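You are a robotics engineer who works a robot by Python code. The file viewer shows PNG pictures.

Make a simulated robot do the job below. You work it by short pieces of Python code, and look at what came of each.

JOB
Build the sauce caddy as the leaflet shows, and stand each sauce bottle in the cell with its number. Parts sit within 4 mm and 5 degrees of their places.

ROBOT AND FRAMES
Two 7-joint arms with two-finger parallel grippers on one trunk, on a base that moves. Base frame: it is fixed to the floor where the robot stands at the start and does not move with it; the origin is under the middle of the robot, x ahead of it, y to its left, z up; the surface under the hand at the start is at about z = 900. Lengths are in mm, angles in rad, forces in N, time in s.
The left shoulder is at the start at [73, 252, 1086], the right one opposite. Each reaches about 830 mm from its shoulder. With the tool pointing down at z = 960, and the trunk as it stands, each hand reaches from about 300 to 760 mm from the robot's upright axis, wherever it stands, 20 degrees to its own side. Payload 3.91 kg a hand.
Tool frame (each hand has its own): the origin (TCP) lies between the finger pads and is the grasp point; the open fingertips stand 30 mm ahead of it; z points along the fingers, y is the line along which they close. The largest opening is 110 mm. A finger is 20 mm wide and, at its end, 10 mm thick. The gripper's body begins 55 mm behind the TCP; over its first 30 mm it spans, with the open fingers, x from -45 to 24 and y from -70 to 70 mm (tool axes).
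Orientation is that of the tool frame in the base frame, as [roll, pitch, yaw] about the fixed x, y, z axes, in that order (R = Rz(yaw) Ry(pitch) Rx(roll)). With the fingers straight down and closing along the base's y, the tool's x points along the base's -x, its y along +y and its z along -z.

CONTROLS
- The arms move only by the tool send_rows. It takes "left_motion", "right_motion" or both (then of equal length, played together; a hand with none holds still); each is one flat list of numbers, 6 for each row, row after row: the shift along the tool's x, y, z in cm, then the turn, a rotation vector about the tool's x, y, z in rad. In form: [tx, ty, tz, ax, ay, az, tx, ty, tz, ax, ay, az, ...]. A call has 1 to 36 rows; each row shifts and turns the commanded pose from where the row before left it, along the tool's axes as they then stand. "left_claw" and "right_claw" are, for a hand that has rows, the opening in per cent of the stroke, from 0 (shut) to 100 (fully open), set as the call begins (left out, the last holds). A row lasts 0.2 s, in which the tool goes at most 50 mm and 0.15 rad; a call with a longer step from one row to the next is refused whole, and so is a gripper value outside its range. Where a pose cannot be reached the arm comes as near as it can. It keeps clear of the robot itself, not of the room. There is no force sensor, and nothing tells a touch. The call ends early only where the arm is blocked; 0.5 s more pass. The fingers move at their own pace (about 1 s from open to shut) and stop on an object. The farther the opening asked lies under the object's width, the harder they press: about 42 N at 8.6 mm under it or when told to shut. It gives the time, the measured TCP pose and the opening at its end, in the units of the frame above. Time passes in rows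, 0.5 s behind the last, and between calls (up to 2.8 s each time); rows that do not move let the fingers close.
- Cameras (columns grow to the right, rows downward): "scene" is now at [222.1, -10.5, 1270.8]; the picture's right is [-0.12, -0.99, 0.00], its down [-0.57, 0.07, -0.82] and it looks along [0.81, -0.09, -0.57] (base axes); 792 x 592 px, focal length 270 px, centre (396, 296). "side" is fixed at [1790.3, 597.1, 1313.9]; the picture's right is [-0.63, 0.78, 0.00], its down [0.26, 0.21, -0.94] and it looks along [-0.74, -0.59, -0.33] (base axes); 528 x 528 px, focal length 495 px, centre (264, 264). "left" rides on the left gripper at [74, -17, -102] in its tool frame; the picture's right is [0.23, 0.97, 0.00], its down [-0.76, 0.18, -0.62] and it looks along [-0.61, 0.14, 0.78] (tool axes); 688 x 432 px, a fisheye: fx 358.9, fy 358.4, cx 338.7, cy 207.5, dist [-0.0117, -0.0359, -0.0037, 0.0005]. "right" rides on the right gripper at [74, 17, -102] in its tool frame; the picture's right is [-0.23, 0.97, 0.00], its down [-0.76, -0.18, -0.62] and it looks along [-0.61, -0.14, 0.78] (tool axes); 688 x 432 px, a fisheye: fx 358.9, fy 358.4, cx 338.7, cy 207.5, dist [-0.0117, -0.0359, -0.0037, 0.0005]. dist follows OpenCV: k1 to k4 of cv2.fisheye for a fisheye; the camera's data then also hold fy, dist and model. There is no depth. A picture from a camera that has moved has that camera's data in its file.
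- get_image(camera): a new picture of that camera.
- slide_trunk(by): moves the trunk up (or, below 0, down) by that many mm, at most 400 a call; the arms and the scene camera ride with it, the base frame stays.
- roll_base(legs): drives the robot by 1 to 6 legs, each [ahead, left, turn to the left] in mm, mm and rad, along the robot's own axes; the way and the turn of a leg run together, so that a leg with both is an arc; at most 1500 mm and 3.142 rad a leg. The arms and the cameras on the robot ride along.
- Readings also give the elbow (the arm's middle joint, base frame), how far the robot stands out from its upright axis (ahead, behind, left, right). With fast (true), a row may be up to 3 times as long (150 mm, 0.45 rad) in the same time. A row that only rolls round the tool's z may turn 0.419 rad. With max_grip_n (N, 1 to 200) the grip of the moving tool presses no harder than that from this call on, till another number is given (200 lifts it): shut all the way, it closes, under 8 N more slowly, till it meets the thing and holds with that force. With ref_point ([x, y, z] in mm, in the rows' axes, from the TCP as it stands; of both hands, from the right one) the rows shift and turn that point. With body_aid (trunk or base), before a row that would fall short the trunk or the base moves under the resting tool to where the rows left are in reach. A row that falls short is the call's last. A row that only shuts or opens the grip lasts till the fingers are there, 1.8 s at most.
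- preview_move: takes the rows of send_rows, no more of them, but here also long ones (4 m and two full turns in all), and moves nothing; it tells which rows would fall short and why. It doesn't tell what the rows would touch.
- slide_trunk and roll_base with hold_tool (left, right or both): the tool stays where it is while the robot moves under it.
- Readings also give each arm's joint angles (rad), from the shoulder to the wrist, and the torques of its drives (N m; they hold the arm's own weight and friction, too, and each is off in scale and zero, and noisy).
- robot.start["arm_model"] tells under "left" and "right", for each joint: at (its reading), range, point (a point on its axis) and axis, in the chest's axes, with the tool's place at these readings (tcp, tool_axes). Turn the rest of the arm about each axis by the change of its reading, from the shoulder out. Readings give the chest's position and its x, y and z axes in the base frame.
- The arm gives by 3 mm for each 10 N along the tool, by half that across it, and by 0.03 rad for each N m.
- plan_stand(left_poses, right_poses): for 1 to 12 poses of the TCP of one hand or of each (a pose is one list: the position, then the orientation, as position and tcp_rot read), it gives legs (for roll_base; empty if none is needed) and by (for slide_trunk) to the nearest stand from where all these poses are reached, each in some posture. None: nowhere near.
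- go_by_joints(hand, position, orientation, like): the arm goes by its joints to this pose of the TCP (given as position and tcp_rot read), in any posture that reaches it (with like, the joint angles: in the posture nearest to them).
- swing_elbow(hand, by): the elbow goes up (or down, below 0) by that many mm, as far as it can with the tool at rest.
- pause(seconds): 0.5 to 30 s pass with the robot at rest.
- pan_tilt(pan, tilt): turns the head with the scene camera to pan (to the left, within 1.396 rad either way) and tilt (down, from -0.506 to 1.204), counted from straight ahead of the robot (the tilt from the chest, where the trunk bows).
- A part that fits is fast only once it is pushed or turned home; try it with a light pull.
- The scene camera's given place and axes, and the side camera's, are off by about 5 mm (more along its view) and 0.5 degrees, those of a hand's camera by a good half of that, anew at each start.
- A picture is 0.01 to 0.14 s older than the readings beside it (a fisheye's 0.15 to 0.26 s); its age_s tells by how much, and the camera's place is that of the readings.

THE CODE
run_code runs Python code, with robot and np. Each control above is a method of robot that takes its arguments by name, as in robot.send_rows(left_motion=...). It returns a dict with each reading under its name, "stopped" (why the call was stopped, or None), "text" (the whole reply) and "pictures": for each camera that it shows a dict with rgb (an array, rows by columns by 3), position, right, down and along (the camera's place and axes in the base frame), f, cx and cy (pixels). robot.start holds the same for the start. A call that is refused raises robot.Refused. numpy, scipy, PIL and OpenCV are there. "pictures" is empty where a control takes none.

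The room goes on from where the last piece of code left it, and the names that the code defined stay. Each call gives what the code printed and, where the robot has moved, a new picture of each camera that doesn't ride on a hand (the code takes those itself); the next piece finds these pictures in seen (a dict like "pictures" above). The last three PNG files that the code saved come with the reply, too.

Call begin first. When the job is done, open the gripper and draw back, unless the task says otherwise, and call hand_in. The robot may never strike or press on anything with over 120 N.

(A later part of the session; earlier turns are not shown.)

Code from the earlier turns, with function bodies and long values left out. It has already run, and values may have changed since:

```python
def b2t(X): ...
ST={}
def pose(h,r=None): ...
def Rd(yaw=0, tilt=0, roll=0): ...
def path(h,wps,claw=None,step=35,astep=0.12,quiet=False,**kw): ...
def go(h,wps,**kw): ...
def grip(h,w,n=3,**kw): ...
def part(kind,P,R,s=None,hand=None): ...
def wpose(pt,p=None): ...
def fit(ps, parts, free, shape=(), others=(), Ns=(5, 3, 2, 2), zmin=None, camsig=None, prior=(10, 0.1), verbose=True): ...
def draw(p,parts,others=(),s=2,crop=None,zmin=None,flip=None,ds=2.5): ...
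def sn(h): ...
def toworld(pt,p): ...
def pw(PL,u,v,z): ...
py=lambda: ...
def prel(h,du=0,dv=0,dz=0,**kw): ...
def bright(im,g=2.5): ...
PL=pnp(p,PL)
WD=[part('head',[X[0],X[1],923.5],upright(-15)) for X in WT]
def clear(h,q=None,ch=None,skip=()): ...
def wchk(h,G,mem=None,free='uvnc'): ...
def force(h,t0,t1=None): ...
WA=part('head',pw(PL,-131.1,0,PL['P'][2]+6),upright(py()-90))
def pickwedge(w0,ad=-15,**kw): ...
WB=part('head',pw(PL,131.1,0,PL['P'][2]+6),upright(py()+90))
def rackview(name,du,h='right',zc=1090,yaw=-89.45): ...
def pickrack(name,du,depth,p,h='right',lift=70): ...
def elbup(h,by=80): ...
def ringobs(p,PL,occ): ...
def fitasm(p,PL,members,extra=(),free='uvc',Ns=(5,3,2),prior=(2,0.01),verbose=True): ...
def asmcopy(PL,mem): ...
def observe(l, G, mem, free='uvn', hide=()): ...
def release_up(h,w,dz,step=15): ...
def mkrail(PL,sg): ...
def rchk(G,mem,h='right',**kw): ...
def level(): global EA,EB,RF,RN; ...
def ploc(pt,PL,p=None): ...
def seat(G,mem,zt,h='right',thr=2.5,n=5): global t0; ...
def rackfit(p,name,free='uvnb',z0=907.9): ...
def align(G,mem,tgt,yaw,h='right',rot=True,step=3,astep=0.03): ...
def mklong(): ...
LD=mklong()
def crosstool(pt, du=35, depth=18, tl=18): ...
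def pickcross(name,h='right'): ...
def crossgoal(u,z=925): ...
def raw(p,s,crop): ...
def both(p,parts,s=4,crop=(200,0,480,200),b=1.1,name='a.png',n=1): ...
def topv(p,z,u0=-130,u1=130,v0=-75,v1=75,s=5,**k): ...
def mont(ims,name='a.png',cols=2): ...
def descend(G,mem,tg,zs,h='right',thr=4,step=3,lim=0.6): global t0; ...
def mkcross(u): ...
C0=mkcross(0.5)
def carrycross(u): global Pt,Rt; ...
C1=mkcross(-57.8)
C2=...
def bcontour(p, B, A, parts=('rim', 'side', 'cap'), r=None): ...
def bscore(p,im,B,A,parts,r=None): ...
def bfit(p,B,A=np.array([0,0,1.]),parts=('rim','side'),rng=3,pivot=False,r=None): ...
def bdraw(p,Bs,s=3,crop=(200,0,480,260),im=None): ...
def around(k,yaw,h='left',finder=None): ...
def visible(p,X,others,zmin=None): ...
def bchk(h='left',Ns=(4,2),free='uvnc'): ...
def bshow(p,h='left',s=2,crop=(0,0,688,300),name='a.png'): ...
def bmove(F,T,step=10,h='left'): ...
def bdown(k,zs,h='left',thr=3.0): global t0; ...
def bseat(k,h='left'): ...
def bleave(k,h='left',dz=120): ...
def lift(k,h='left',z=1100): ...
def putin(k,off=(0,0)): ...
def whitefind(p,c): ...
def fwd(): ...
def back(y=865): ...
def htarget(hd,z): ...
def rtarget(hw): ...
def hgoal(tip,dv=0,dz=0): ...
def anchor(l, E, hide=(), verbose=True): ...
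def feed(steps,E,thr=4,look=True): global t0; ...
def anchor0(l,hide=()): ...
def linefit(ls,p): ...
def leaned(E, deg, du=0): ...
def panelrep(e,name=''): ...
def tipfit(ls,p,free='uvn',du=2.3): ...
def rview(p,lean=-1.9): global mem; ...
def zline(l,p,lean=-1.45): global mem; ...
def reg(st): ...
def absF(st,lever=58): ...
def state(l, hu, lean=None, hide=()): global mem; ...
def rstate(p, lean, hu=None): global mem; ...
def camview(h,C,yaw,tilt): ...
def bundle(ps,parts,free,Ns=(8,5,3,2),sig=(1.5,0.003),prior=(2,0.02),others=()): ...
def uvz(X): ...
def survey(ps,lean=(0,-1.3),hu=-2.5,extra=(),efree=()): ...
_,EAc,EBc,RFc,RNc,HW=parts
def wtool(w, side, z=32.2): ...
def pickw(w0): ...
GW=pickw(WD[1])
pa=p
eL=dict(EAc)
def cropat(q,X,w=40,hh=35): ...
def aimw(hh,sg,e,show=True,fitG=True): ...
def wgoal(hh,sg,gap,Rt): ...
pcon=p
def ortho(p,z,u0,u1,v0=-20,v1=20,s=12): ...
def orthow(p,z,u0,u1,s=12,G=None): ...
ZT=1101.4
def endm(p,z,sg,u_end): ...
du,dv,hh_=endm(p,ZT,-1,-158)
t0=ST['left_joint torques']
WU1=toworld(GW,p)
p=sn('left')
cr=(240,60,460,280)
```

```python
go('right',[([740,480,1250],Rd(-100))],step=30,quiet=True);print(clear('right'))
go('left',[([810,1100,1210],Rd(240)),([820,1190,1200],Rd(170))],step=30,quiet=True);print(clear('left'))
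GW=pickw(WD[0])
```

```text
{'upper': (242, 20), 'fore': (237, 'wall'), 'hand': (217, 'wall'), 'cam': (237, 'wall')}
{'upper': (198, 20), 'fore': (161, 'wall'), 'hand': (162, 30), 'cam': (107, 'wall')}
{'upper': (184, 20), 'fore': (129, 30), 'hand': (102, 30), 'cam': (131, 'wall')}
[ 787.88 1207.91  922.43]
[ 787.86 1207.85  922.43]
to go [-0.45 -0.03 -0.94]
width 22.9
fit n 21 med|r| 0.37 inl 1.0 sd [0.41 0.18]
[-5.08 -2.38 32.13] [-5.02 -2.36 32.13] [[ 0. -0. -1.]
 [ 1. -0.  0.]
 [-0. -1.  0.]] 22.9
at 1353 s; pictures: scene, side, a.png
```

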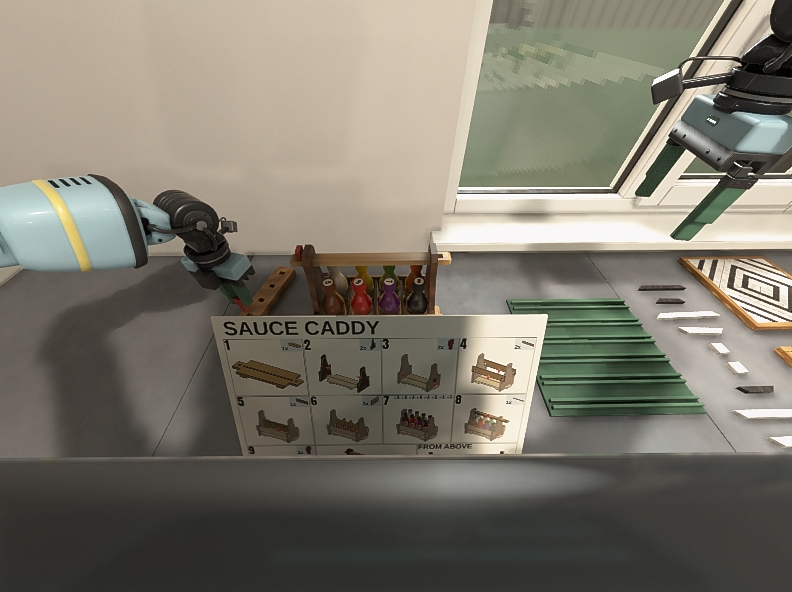

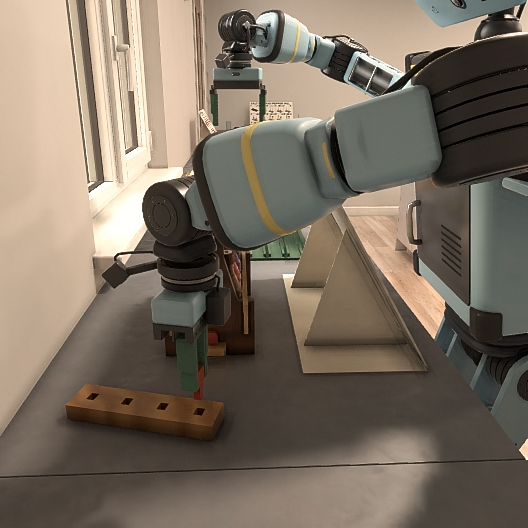

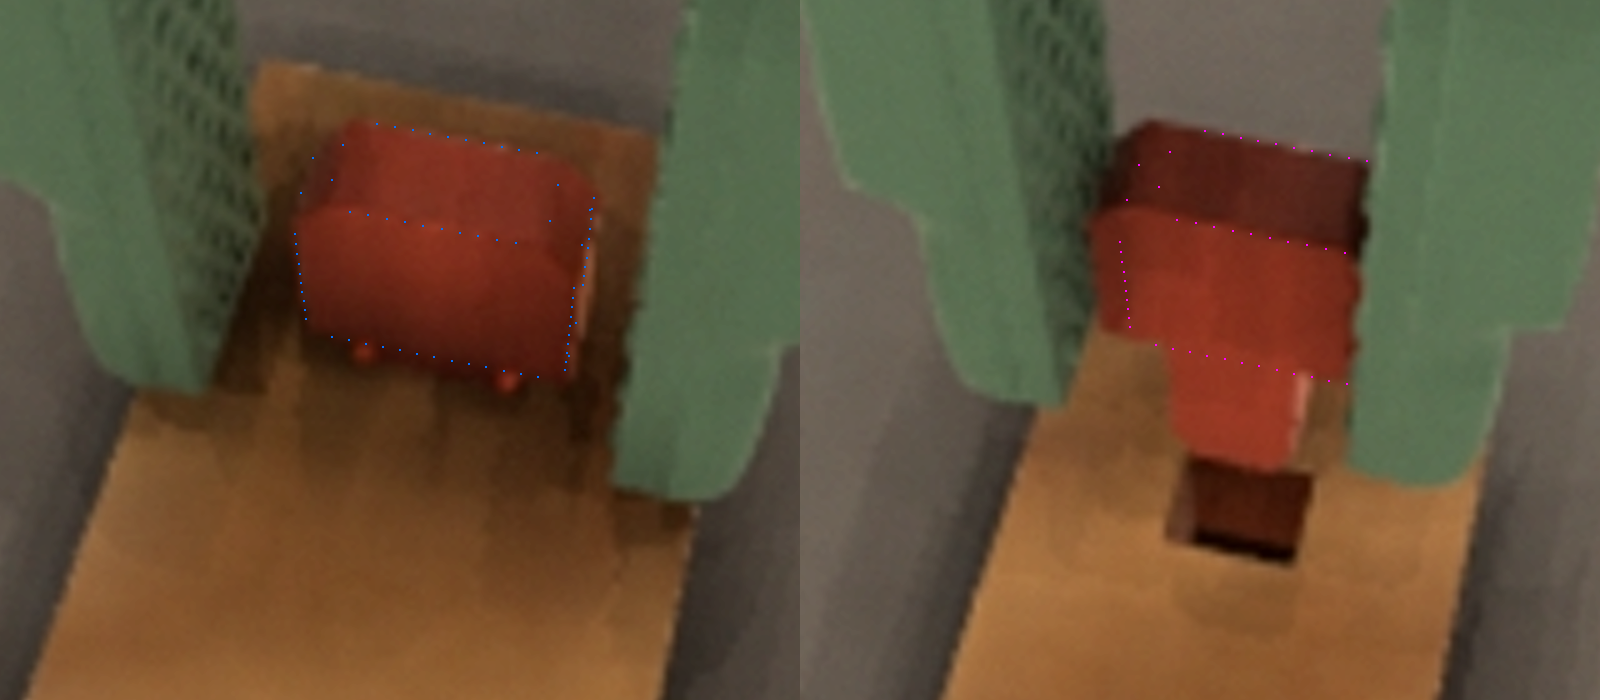

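```python
GW['P'][1]=0.2;p=sn('left');fit([p],[GW],['uvn'],Ns=(3,2),prior=(0.7,0.02));print(GW['P'])
RRw=Rd(90+py())
Pn,Rn=pose('left')
go('left',[([Pn[0],Pn[1],1215],Rn),(pw(PL,-60,0,1225),Rd(130)),(pw(PL,110,0,1215),RRw)],step=30,quiet=True);print(clear('left'),b2t(ST['left_elbow']))
go('left',[(pw(PL,110,0,1192),RRw)],step=10,quiet=True);pb=sn('left')
go('left',[(pw(PL,134,0,1192),RRw),(pw(PL,134,0,1170),RRw)],step=10,quiet=True);pa=sn('left');print(clear('left'))
fit([pa],[GW],['un'],Ns=(3,2),prior=(0.7,0.02));print(GW['P'])
eR=dict(EBc);eR['sel']=lambda X: X[:,1]>150
fit([pa,pb],[eR],['uvn'],others=[GW,HW],Ns=(5,3,2),prior=(3,0.01));dB=eR['P']-EBc['P'];print('bias',PL['R'].T@dB)
ZT=1102
cr=(250,60,450,260)
mont([orthow(q,ZT,113,158) for q in(pa,pb)]+[bright(draw(q,[GW,eR],s=3,crop=cr,ds=1.5),1.3) for q in(pa,pb)],'a.png',2)
```

```text
fit n 28 med|r| 0.22 inl 0.93 sd [0.24 0.56 0.38]
[-5.03  0.18 32.27]
{'upper': (125, 20), 'fore': (180, 20), 'hand': (132, 30), 'cam': (190, 30)} [ 609.62 1036.69 1369.1 ]
{'upper': (102, 20), 'fore': (152, 20), 'hand': (85, 30), 'cam': (160, 30)}
fit n 28 med|r| 0.25 inl 0.89 sd [0.17 0.17]
[-5.07  0.09 32.27]
fit n 129 med|r| 0.28 inl 0.84 sd [0.13 0.83 0.38]
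bias [-2.49  0.62  0.18]
tip [ 128.71   -1.43 1115.78]
tip [ 103.7     0.81 1137.98]
at 1362 s; pictures: scene, side, a.png
```

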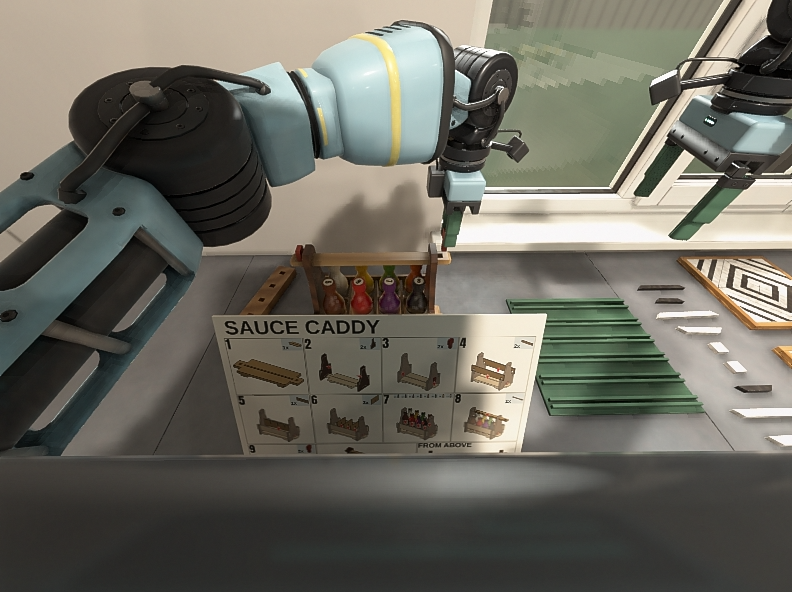

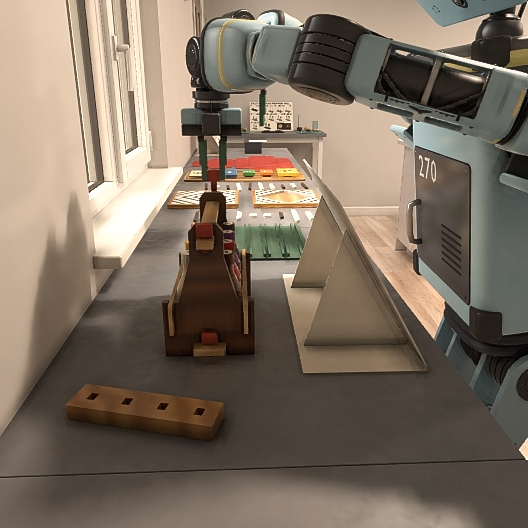

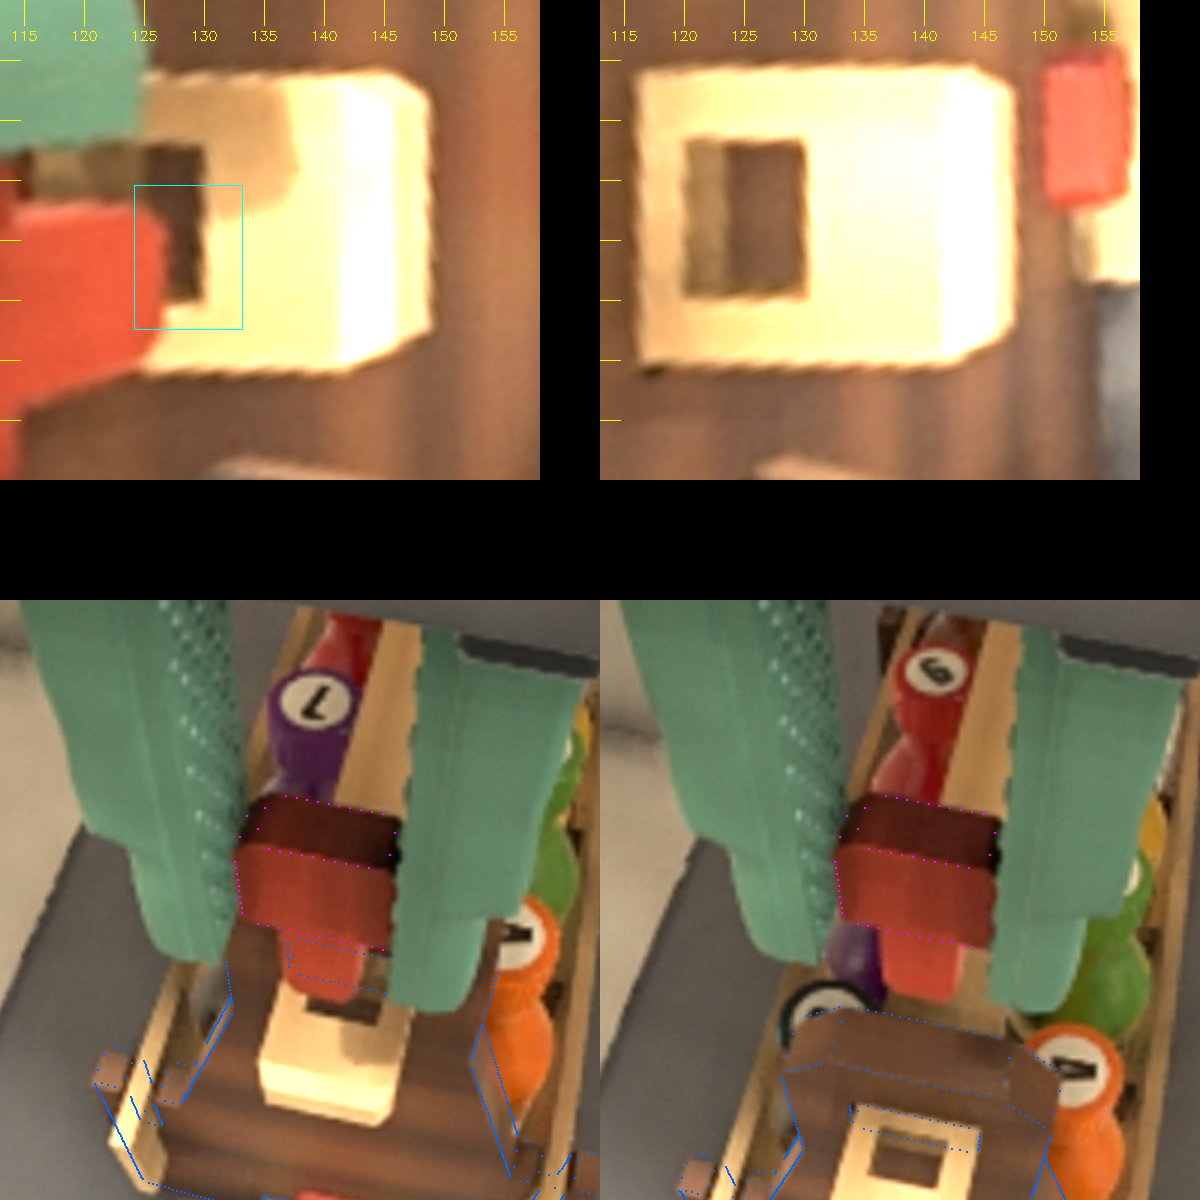

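```python
ZT=1101.7
du,dv,hh_=endm(pa,ZT,1,148.5)
prel('left',du,dv,-(hh_-5),step=2,quiet=True);p=sn('left');du,dv,hh_=endm(p,ZT,1,148.5)
prel('left',du,dv*0.7,-(hh_-2.5),step=1,quiet=True);p=sn('left');du,dv,hh_=endm(p,ZT,1,148.5)
t0=ST['left_joint torques'];p2=p
if abs(du)<0.9:
    Pn,Rn=pose('left');d1=PL['R']@[du,dv*0.7,0]
    path('left',[(Pn+d1,None),(Pn+d1,None),(Pn+d1+[0,0,-hh_-2.5],None,1)],quiet=True);print(force('left',t0))
    p2=sn('left');endm(p2,ZT,1,148.5)
mont([orthow(q,ZT,113,158) for q in(p,p2)],'a.png',2)
```

```text
end 148.51 sides 13.7 -10.9 tip [ 128.71   -1.43 1115.78] -> du -3.90 dv 2.83 h 14.1
end 148.47 sides 14.2 -10.8 tip [ 124.53    2.51 1106.39] -> du 0.24 dv -0.81 h 4.7
end 149.67 sides 13.5 -11.1 tip [ 125.79    1.07 1104.4 ] -> du 0.18 dv 0.13 h 2.7
[-0.1  0.1 -0.6]
end 150.29 sides 14.2 -10.6 tip [ 126.43    1.88 1098.58] -> du 0.16 dv -0.08 h -3.1
tip [ 125.79    1.07 1104.4 ]
tip [ 126.43    1.88 1098.58]
at 1368 s; pictures: scene, side, a.png
```

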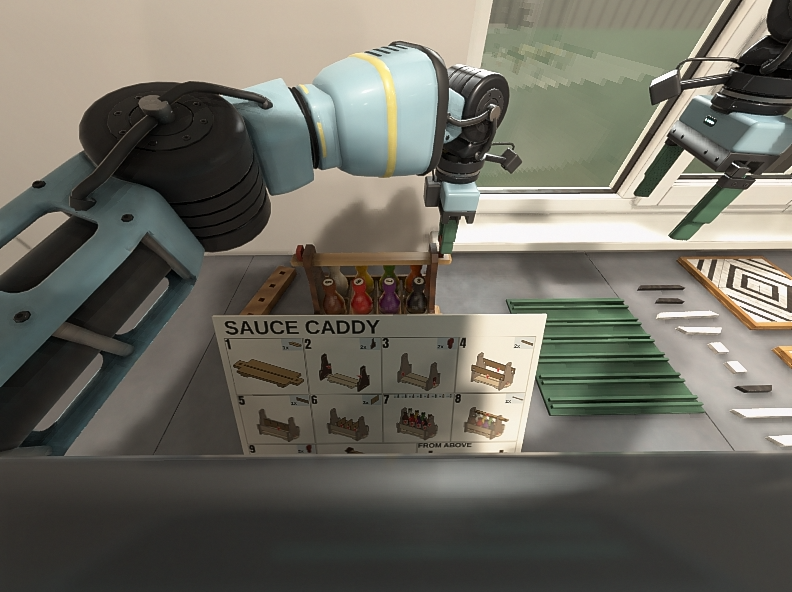

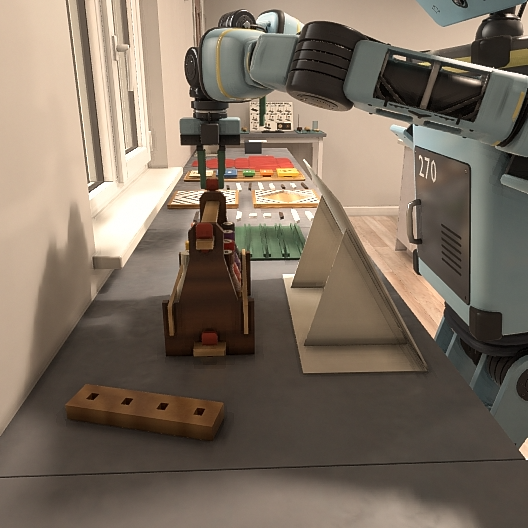

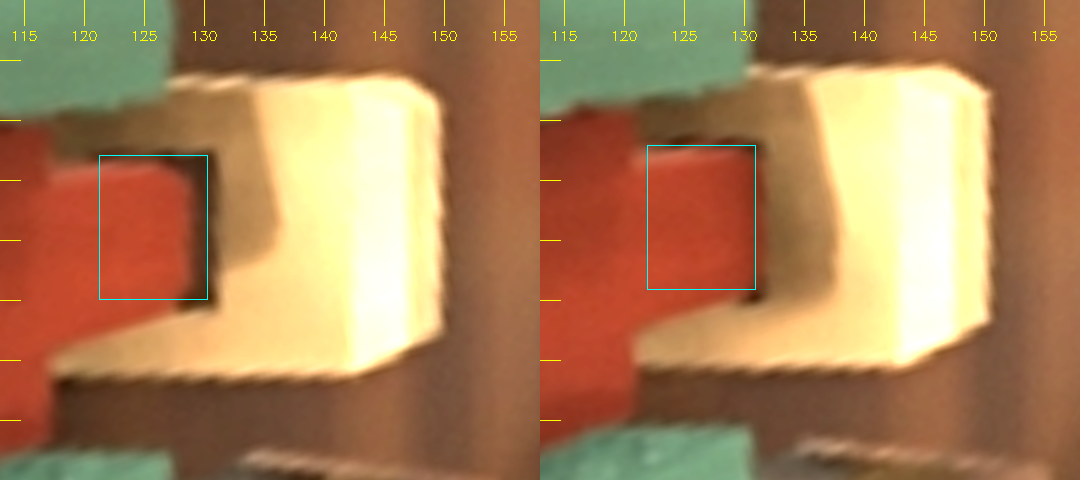

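```python
for dz in(-4,-5,-5,-3):
    prel('left',0,0,dz,step=1.5,quiet=True);F=force('left',t0);p=sn('left');print(F);r=endm(p,ZT,1,149.5)
    if F[2]>3.5: break
cr=(260,90,440,260)
mont([orthow(p,ZT,113,158),bright(raw(p,4,cr),1.2)],'a.png',2)
```

```text
[-0.5  0.1  0.2]
end 150.67 sides 14.0 -11.0 tip [ 126.75    1.41 1095.04] -> du 0.22 dv 0.09 h -6.7
[-0.3 -0.   0.1]
end 151.08 sides 14.7 -10.3 tip [ 126.94    2.03 1089.9 ] -> du 0.44 dv 0.17 h -11.8
[-0.5  0.   0.5]
end 150.60 sides 14.0 -11.0 tip [ 126.43    1.83 1084.17] -> du 0.47 dv -0.33 h -17.5
[-0.5  0.2  0.9]
end 151.07 sides 13.9 -11.3 tip [ 127.02    1.62 1082.04] -> du 0.35 dv -0.32 h -19.7
tip [ 127.02    1.62 1082.04]
at 1373 s; pictures: scene, side, a.png
```

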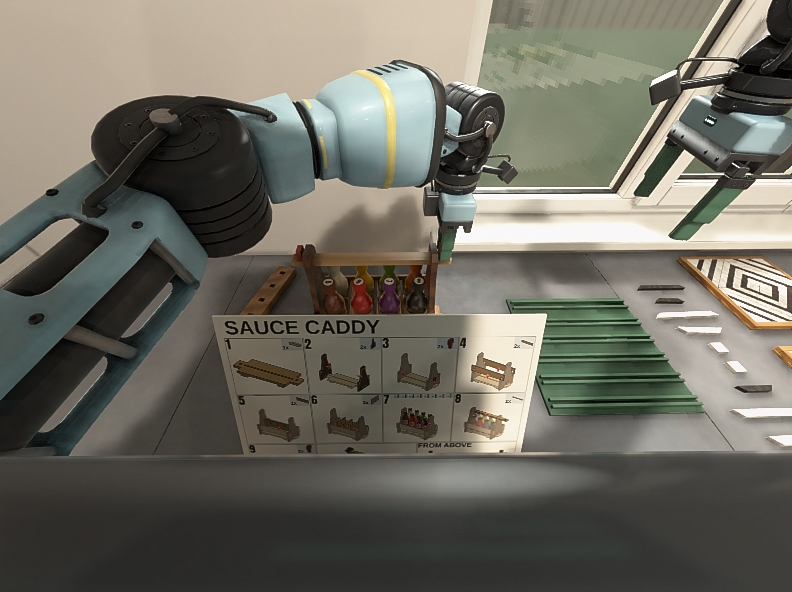

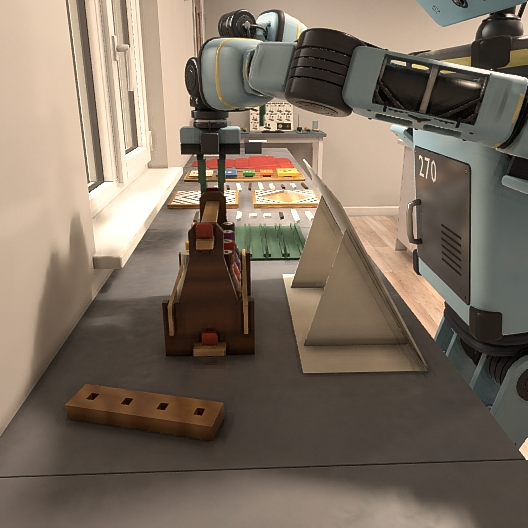

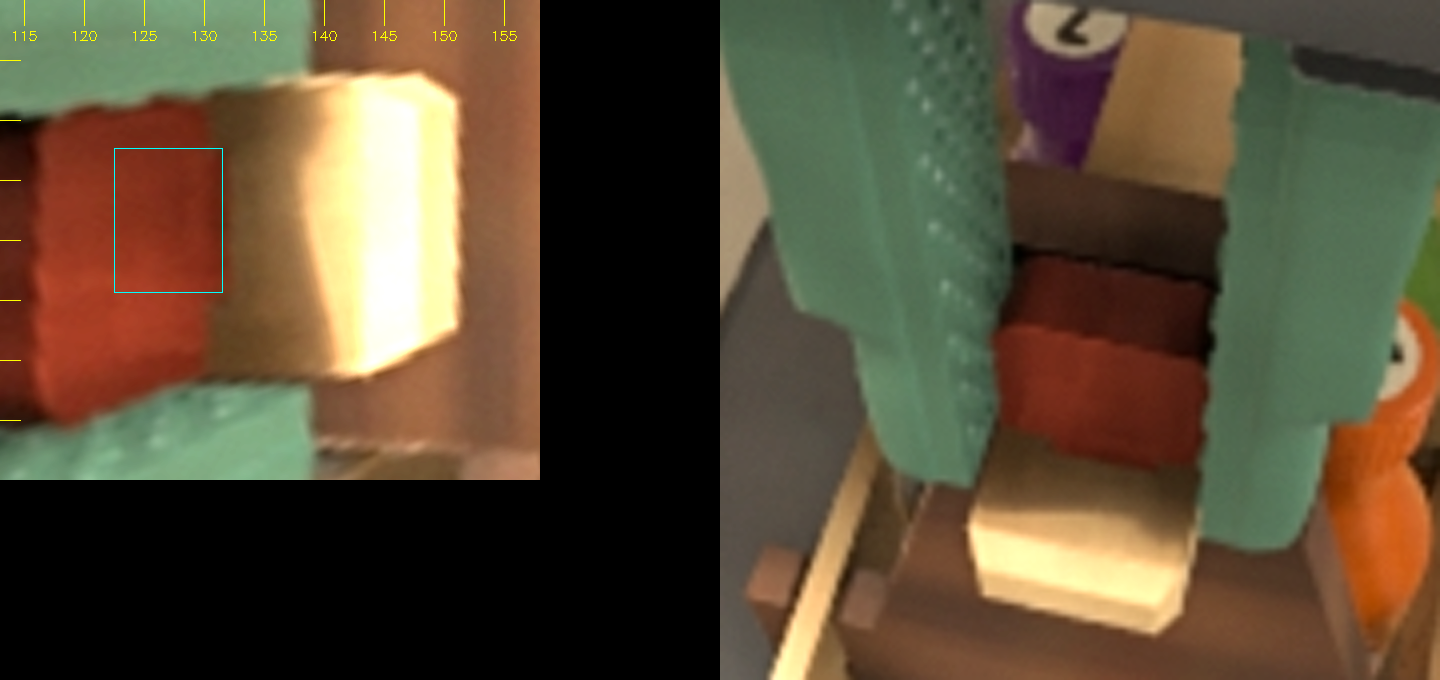

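```python
prel('left',0,0,-2.2,step=1,quiet=True);print(force('left',t0));p=sn('left');endm(p,ZT,1,149.5)
WU2=toworld(GW,p)
release_up('left',34,80)
go('left',[(pw(PL,0,0,1240),Rd(140))],step=30,quiet=True,claw=95)
def backviews():
    ps=[]
    for C,yaw,t in(([935,1000,1285],183,3),([905,1120,1255],210,5)):
        go('left',[camview('left',C,yaw,t)],step=30,quiet=True);ps.append(sn('left'));print(clear('left'))
    go('left',[([780,1200,1230],Rd(200))],step=35,quiet=True)
    for C,yaw,t in(([905,690,1255],-210,5),([935,790,1280],-185,3)):
        go('right',[camview('right',C,yaw,t)],step=30,quiet=True);ps.append(sn('right'));print(clear('right'))
    return ps
for C,yaw,t in(([935,1000,1285],183,3),([905,1120,1255],210,5),([905,690,1255],-210,5),([935,790,1280],-185,3)): print(camview('left' if yaw>0 else 'right',C,yaw,t)[0].round(0))
```

```text
[-0.2  0.1  0.4]
end 150.23 sides 13.7 -11.6 tip [ 126.21    1.36 1080.11] -> du 0.32 dv -0.31 h -21.6
{'upper': (120, 20), 'fore': (175, 20), 'hand': (130, 30), 'cam': (198, 30)}
[ 857.  979. 1187.]
[ 842. 1064. 1160.]
[ 842.  746. 1160.]
[ 858.  814. 1182.]
at 1380 s; pictures: scene, side
```

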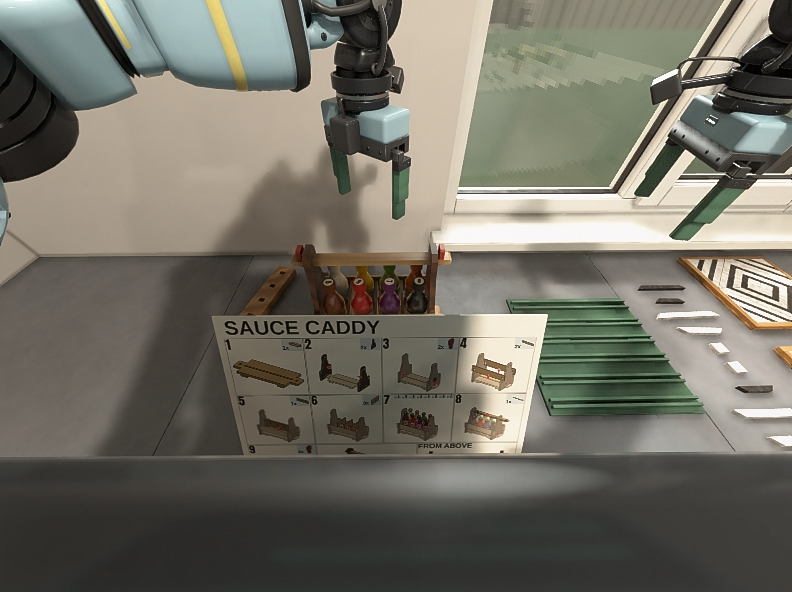

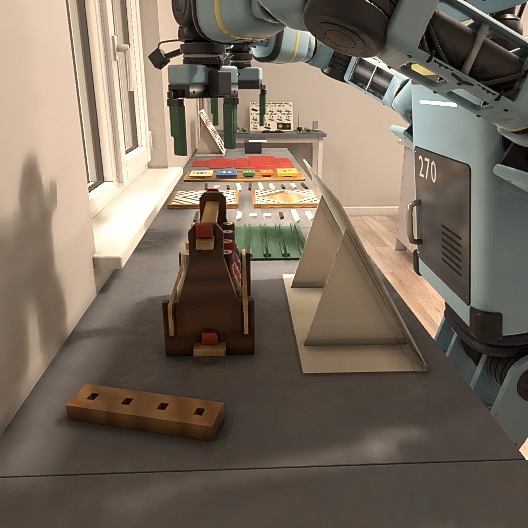

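```python
ps=backviews()
go('right',[([800,600,1230],Rd(-170))],step=35,quiet=True)
def wmod(u,z): return part('head',pw(PL,u,0.8,z),WA['R'])
def fullsurvey(ps,lean,hu):
    ex=[wmod(hu-131.3,1103),wmod(hu+131.3,1103),dict(WA),dict(WB)]
    qs,parts=survey(ps,lean=lean,hu=hu,extra=ex,efree=['uvn']*4)
    print('upper wedges',uvz(ex[0]['P']),uvz(ex[1]['P']),'lower',uvz(ex[2]['P']),uvz(ex[3]['P']));return qs,parts
qs,parts=fullsurvey(ps,(0,-1.9),-3.3)
mont([bright(draw(q,parts,others=[LD,C0,C1,C2],s=2,crop=(130,20,600,400),ds=2.5),1.3) for q in qs],'a.png',2)
```

```text
{'upper': (131, 20), 'fore': (113, 'wall'), 'hand': (115, 30), 'cam': (66, 'wall')}
{'upper': (156, 20), 'fore': (124, 'wall'), 'hand': (91, 30), 'cam': (97, 'wall')}
{'upper': (156, 20), 'fore': (125, 'wall'), 'hand': (92, 30), 'cam': (98, 'wall')}
{'upper': (127, 20), 'fore': (114, 'wall'), 'hand': (109, 30), 'cam': (67, 'wall')}
fit n 4761 med|r| 0.23 inl 0.88 sd [0.16 0.46 0.26 0.16 0.25 0.16 0.47 0.2  0.13 0.17 0.2  0.61 0.15 0.2  0.7  0.4  0.36 0.39 0.63 0.28 0.5  0.28 0.29 0.5  0.27 0.59 1.27 0.34 0.45
 1.09 0.27]
left foot [-119.53    0.11  900.01] hole [-119.71    0.11 1096.81] yaw 0.14
right foot [119.81   0.4  899.88] hole [ 113.94    0.39 1096.59] yaw 1.03
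rails [ -0.33  58.55 943.97] [ -0.54 -57.93 945.05] handle [  -3.37   -0.81 1094.17]
upper wedges [-133.91    1.03 1102.51] [ 128.62    0.98 1103.16] lower [-131.13    0.5   925.93] [130.09  -0.35 924.47]
at 1393 s; pictures: scene, side, a.png
```

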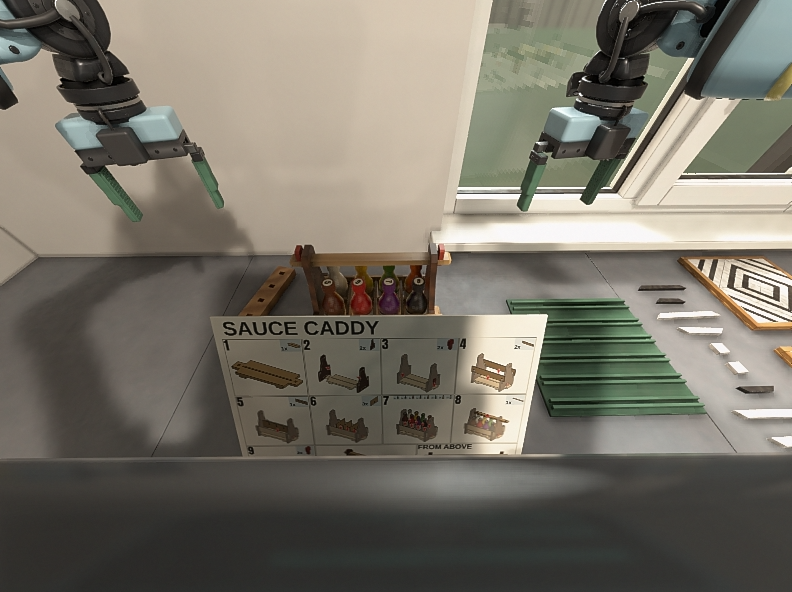

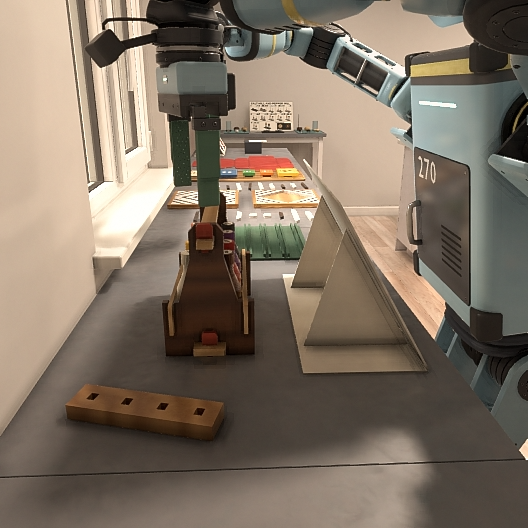

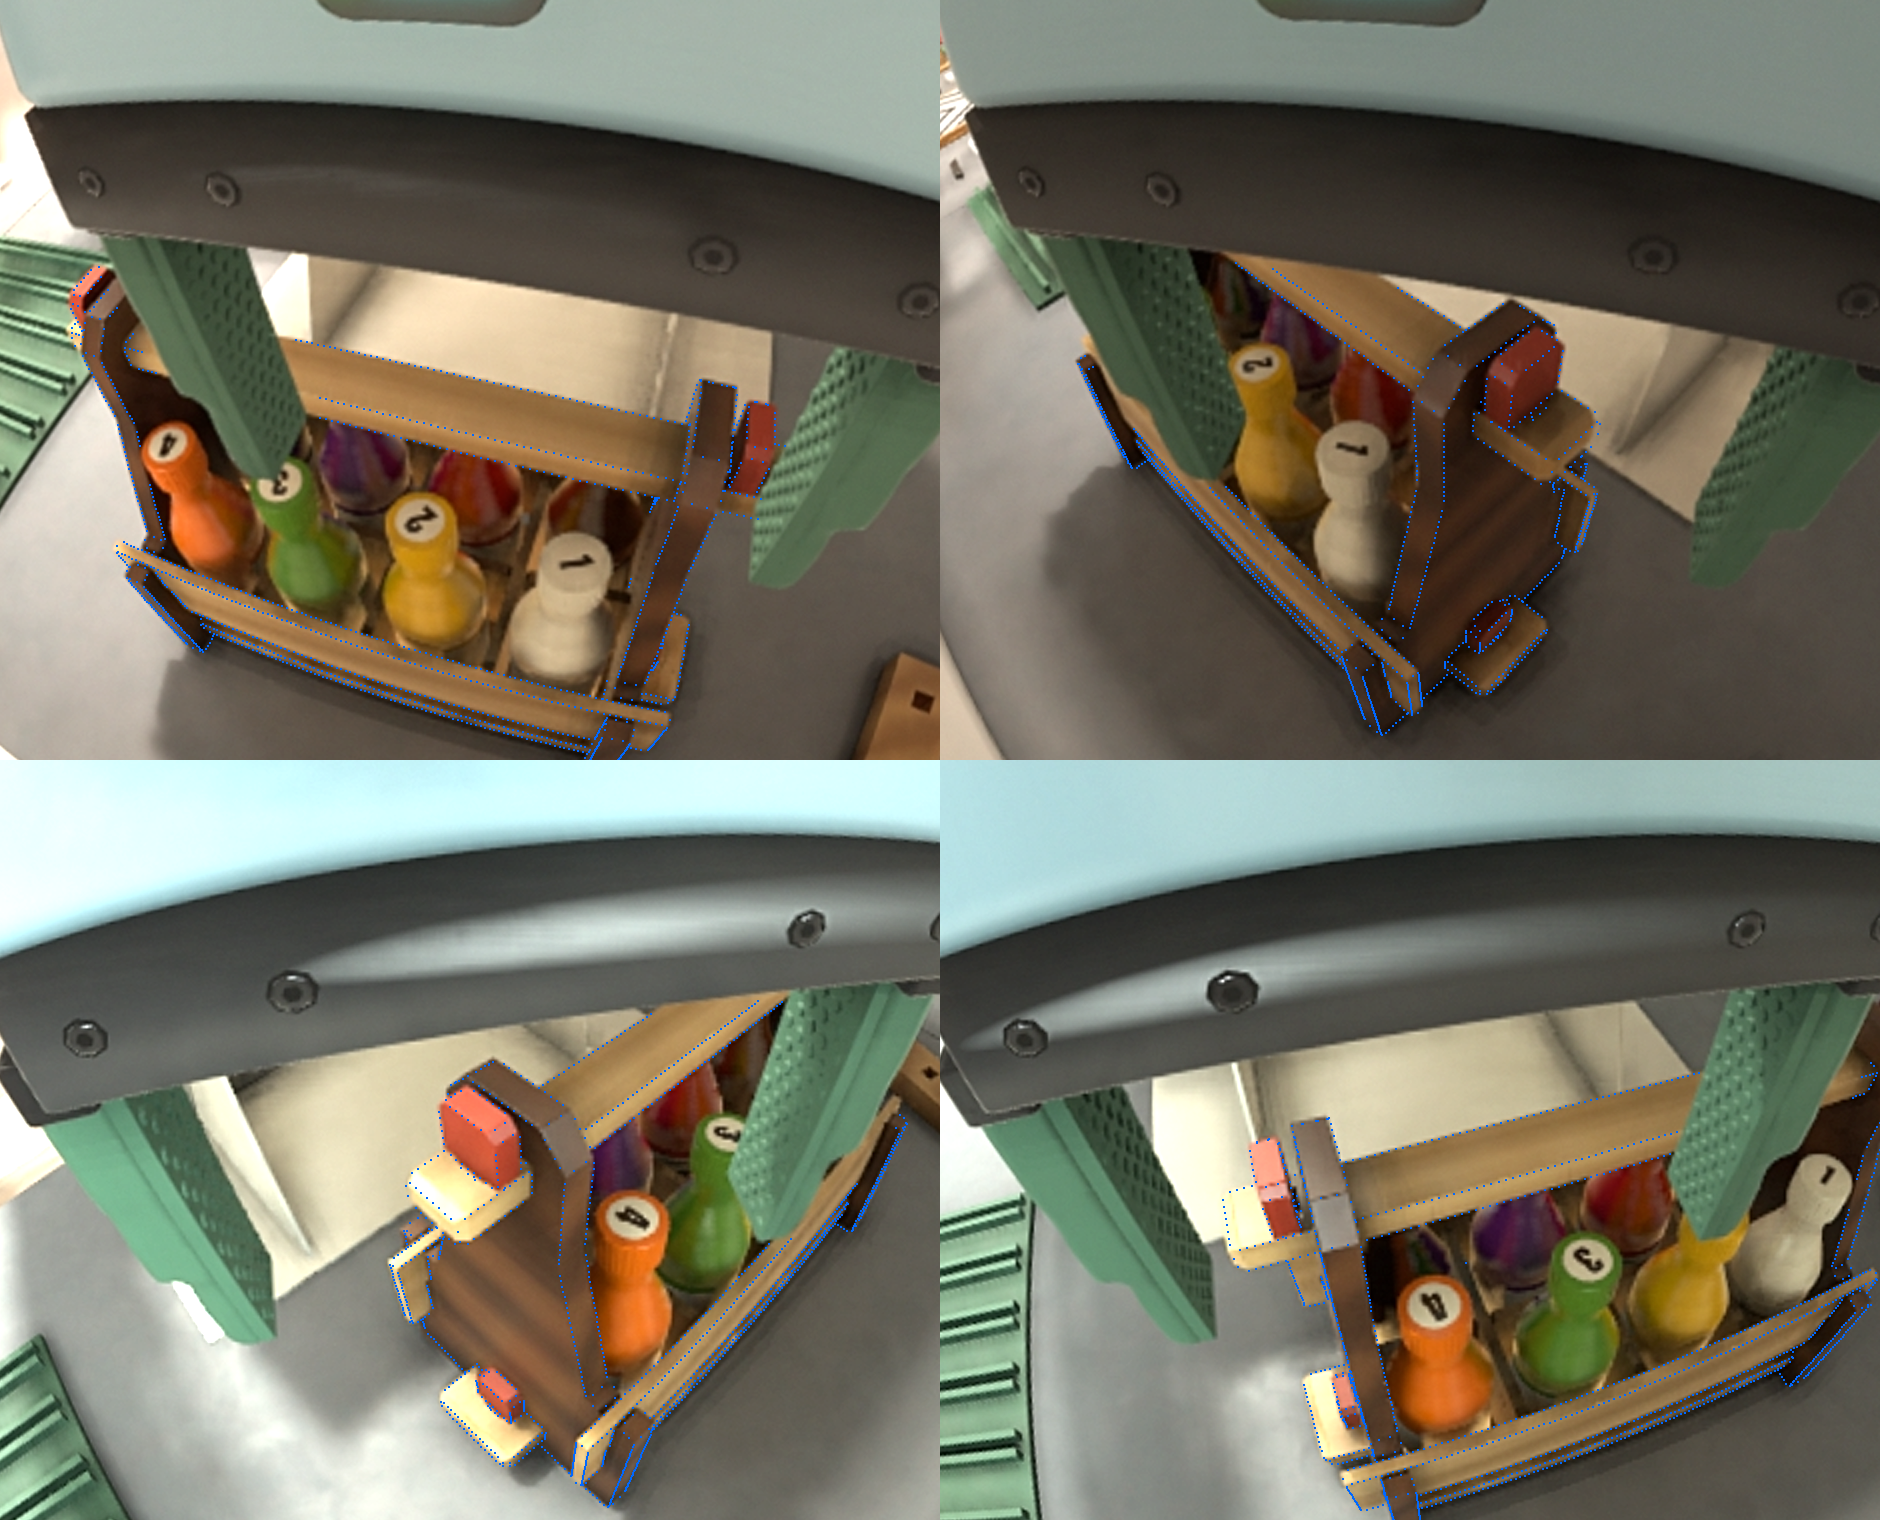

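```python
EAc,EBc,RFc,RNc,HW=parts[1:6];WU1,WU2=parts[6:8]
RP=Rd(180+py())
go('left',[(pw(PL,-124.6,0,1215),RP)],step=30,quiet=True,claw=42)
go('left',[(pw(PL,-124.6,0,1165),RP)],step=12,quiet=True);print(clear('left'))
def pinchlook(h,E,W,sg):
    p=sn(h);e=dict(E);w=dict(W);e['sel']=lambda X: X[:,1]>120;hh=dict(HW);hh['sel']=lambda X:(sg*X[:,0]>60)&(abs(X[:,0])<143)
    q=anchor0(p,[HW,WU1,WU2])
    fit([q],[e,w],['una','un'],others=[hh,PL,RFc],Ns=(5,3,2),prior=(2,0.01))
    Pt,Rt=q['tools'][h];tip=uvz(Pt+Rt[:,2]*21)
    print(h,'pad centre',tip,'(read',uvz(p['tools'][h][0]+p['tools'][h][1][:,2]*21),') panel top',uvz(e['P']+e['R']@[0,212,0]),'wedge',uvz(w['P']),'width',ST[h+'_width'])
    cr=(230,60,470,280)
    return tip,bright(draw(q,[e,w],others=[hh],s=4,crop=cr,ds=1.5),1.3)
tip,im=pinchlook('left',EAc,WU1,-1);mont([im],'a.png',1)
```

```text
{'upper': (175, 20), 'fore': (169, 30), 'hand': (81, 30), 'cam': (143, 'wall')}
fit n 179 med|r| 0.29 inl 0.77 sd [0.33 0.55 0.28 0.26 0.12]
left pad centre [-123.88   -0.59 1145.68] (read [-125.83   -1.57 1143.04] ) panel top [-119.49   -0.62 1112.01] wedge [-133.79   -0.1  1102.51] width 45.6
at 1396 s; pictures: scene, side, a.png
```

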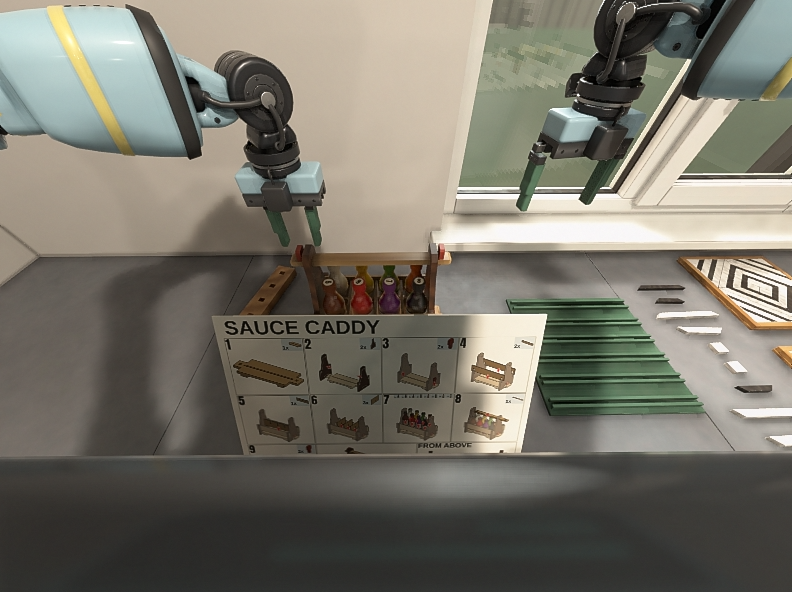

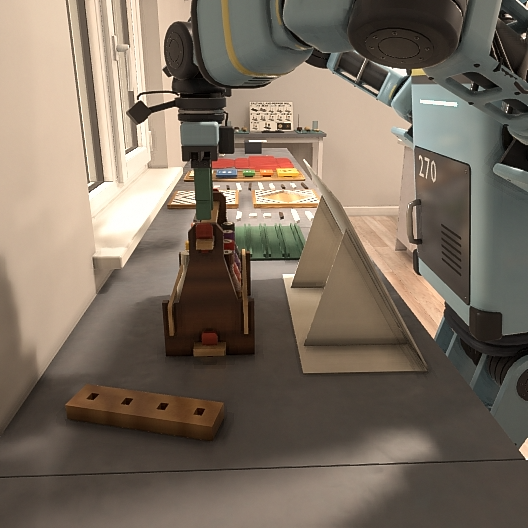

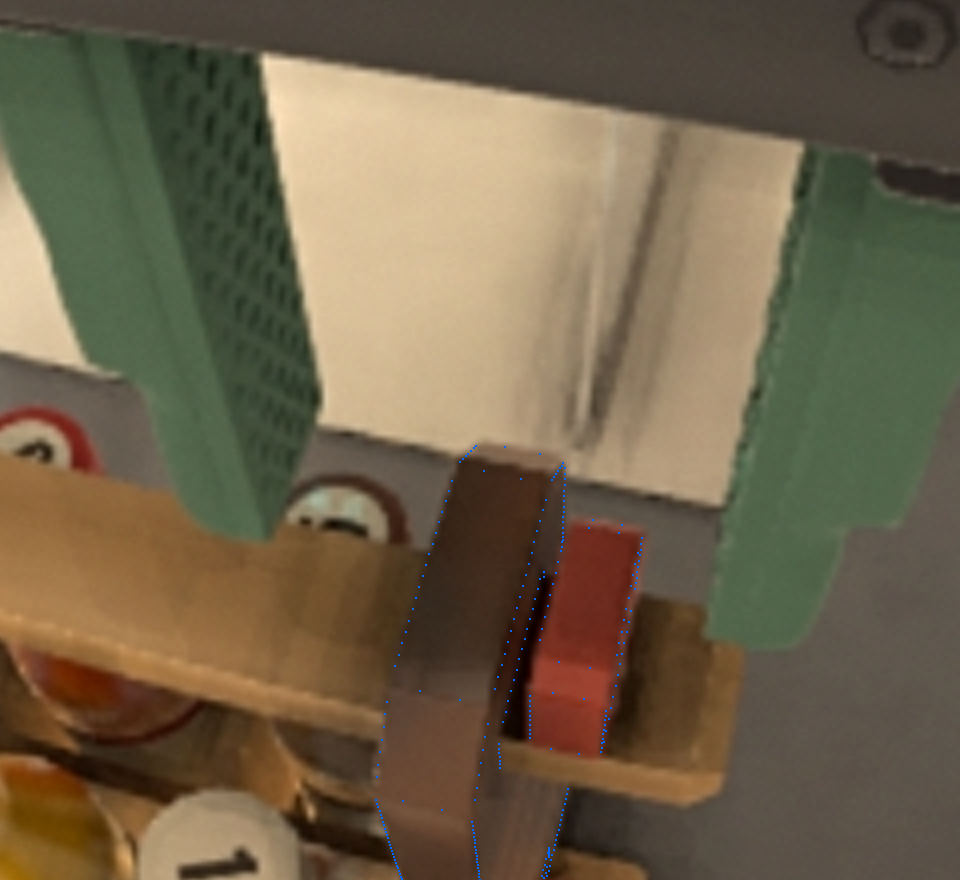

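```python
t0=ST['left_joint torques']
prel('left',-0.6,1.0,-29,step=4,quiet=True);print(force('left',t0));tip,im=pinchlook('left',EAc,WU1,-1)
if abs(tip[0]+124.6)>0.7:
    prel('left',-124.6-tip[0],0,0,step=1,quiet=True);tip,im=pinchlook('left',EAc,WU1,-1)
t0=ST['left_joint torques']
print(grip('left',30,5,max_grip_n=6));tip,im1=pinchlook('left',EAc,WU1,-1)
mont([im,im1],'a.png',2)
```

```text
[-0.2  0.2  0.6]
fit n 173 med|r| 0.34 inl 0.8 sd [0.26 0.54 0.26 0.24 0.11]
left pad centre [-124.75    1.44 1116.35] (read [-126.46    1.21 1115.05] ) panel top [-119.48    0.13 1112.01] wedge [-134.      0.28 1102.51] width 45.6
29.9
fit n 172 med|r| 0.43 inl 0.78 sd [0.29 0.58 0.28 0.24 0.11]
left pad centre [-124.69    1.46 1116.42] (read [-126.49    1.17 1115.15] ) panel top [-119.43    0.02 1112.01] wedge [-133.85    0.3  1102.51] width 29.9
at 1401 s; pictures: scene, side, a.png
```

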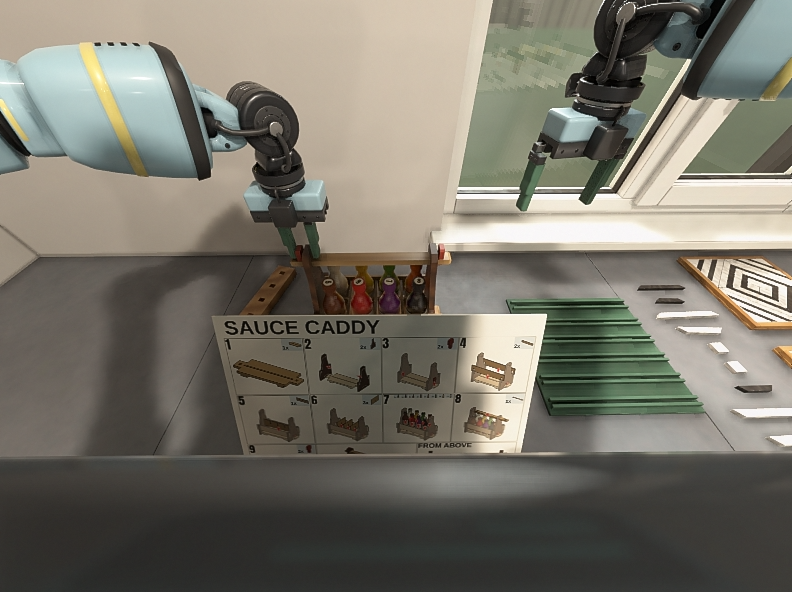

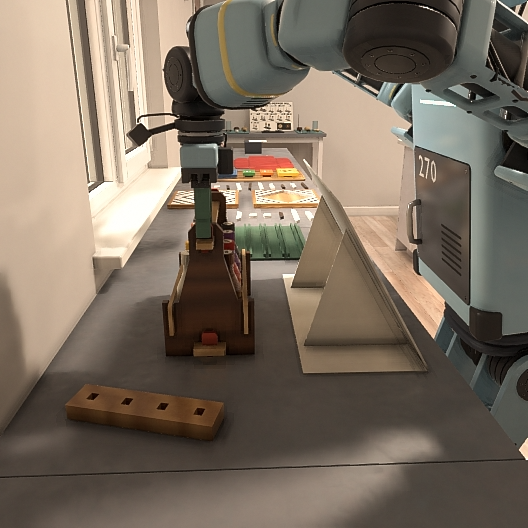

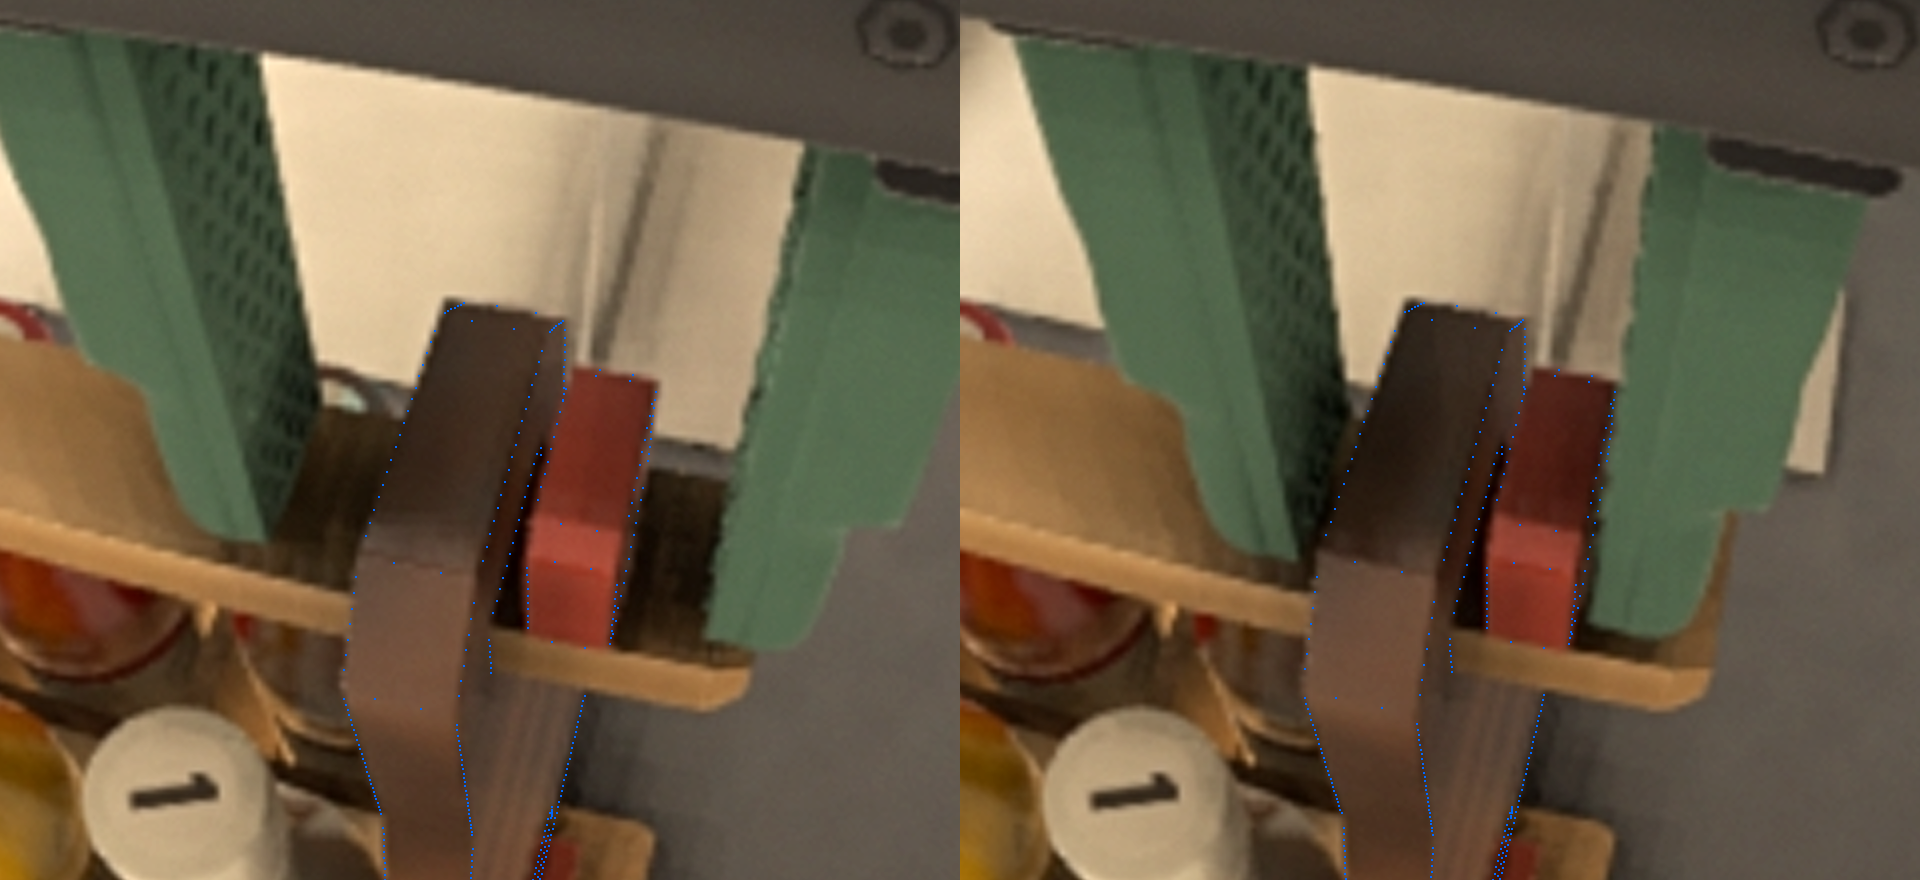

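```python
print(grip('left',25.5,5,max_grip_n=6),force('left',t0));tip,im=pinchlook('left',EAc,WU1,-1)
WU1['P']=WU1['P']+PL['R'][:,0]*2.5
print(grip('left',20,6,max_grip_n=6),force('left',t0));tip,im1=pinchlook('left',EAc,WU1,-1)
mont([im,im1],'a.png',2)
```

```text
25.8 [-0.1  0.   0.5]
fit n 148 med|r| 0.36 inl 0.8 sd [0.25 0.53 0.27 0.24 0.15]
left pad centre [-124.92    1.53 1116.1 ] (read [-126.5     1.17 1115.15] ) panel top [-119.48   -0.04 1112.01] wedge [-133.      0.17 1102.51] width 25.8
21.2 [-0.1 -0.2  0.6]
fit n 127 med|r| 0.23 inl 0.86 sd [0.22 0.56 0.29 0.22 0.17]
left pad centre [-124.75    1.18 1115.07] (read [-126.38    1.16 1115.15] ) panel top [-119.4    -0.05 1112.01] wedge [-130.      0.27 1102.51] width 21.3
at 1406 s; pictures: scene, side, a.png
```

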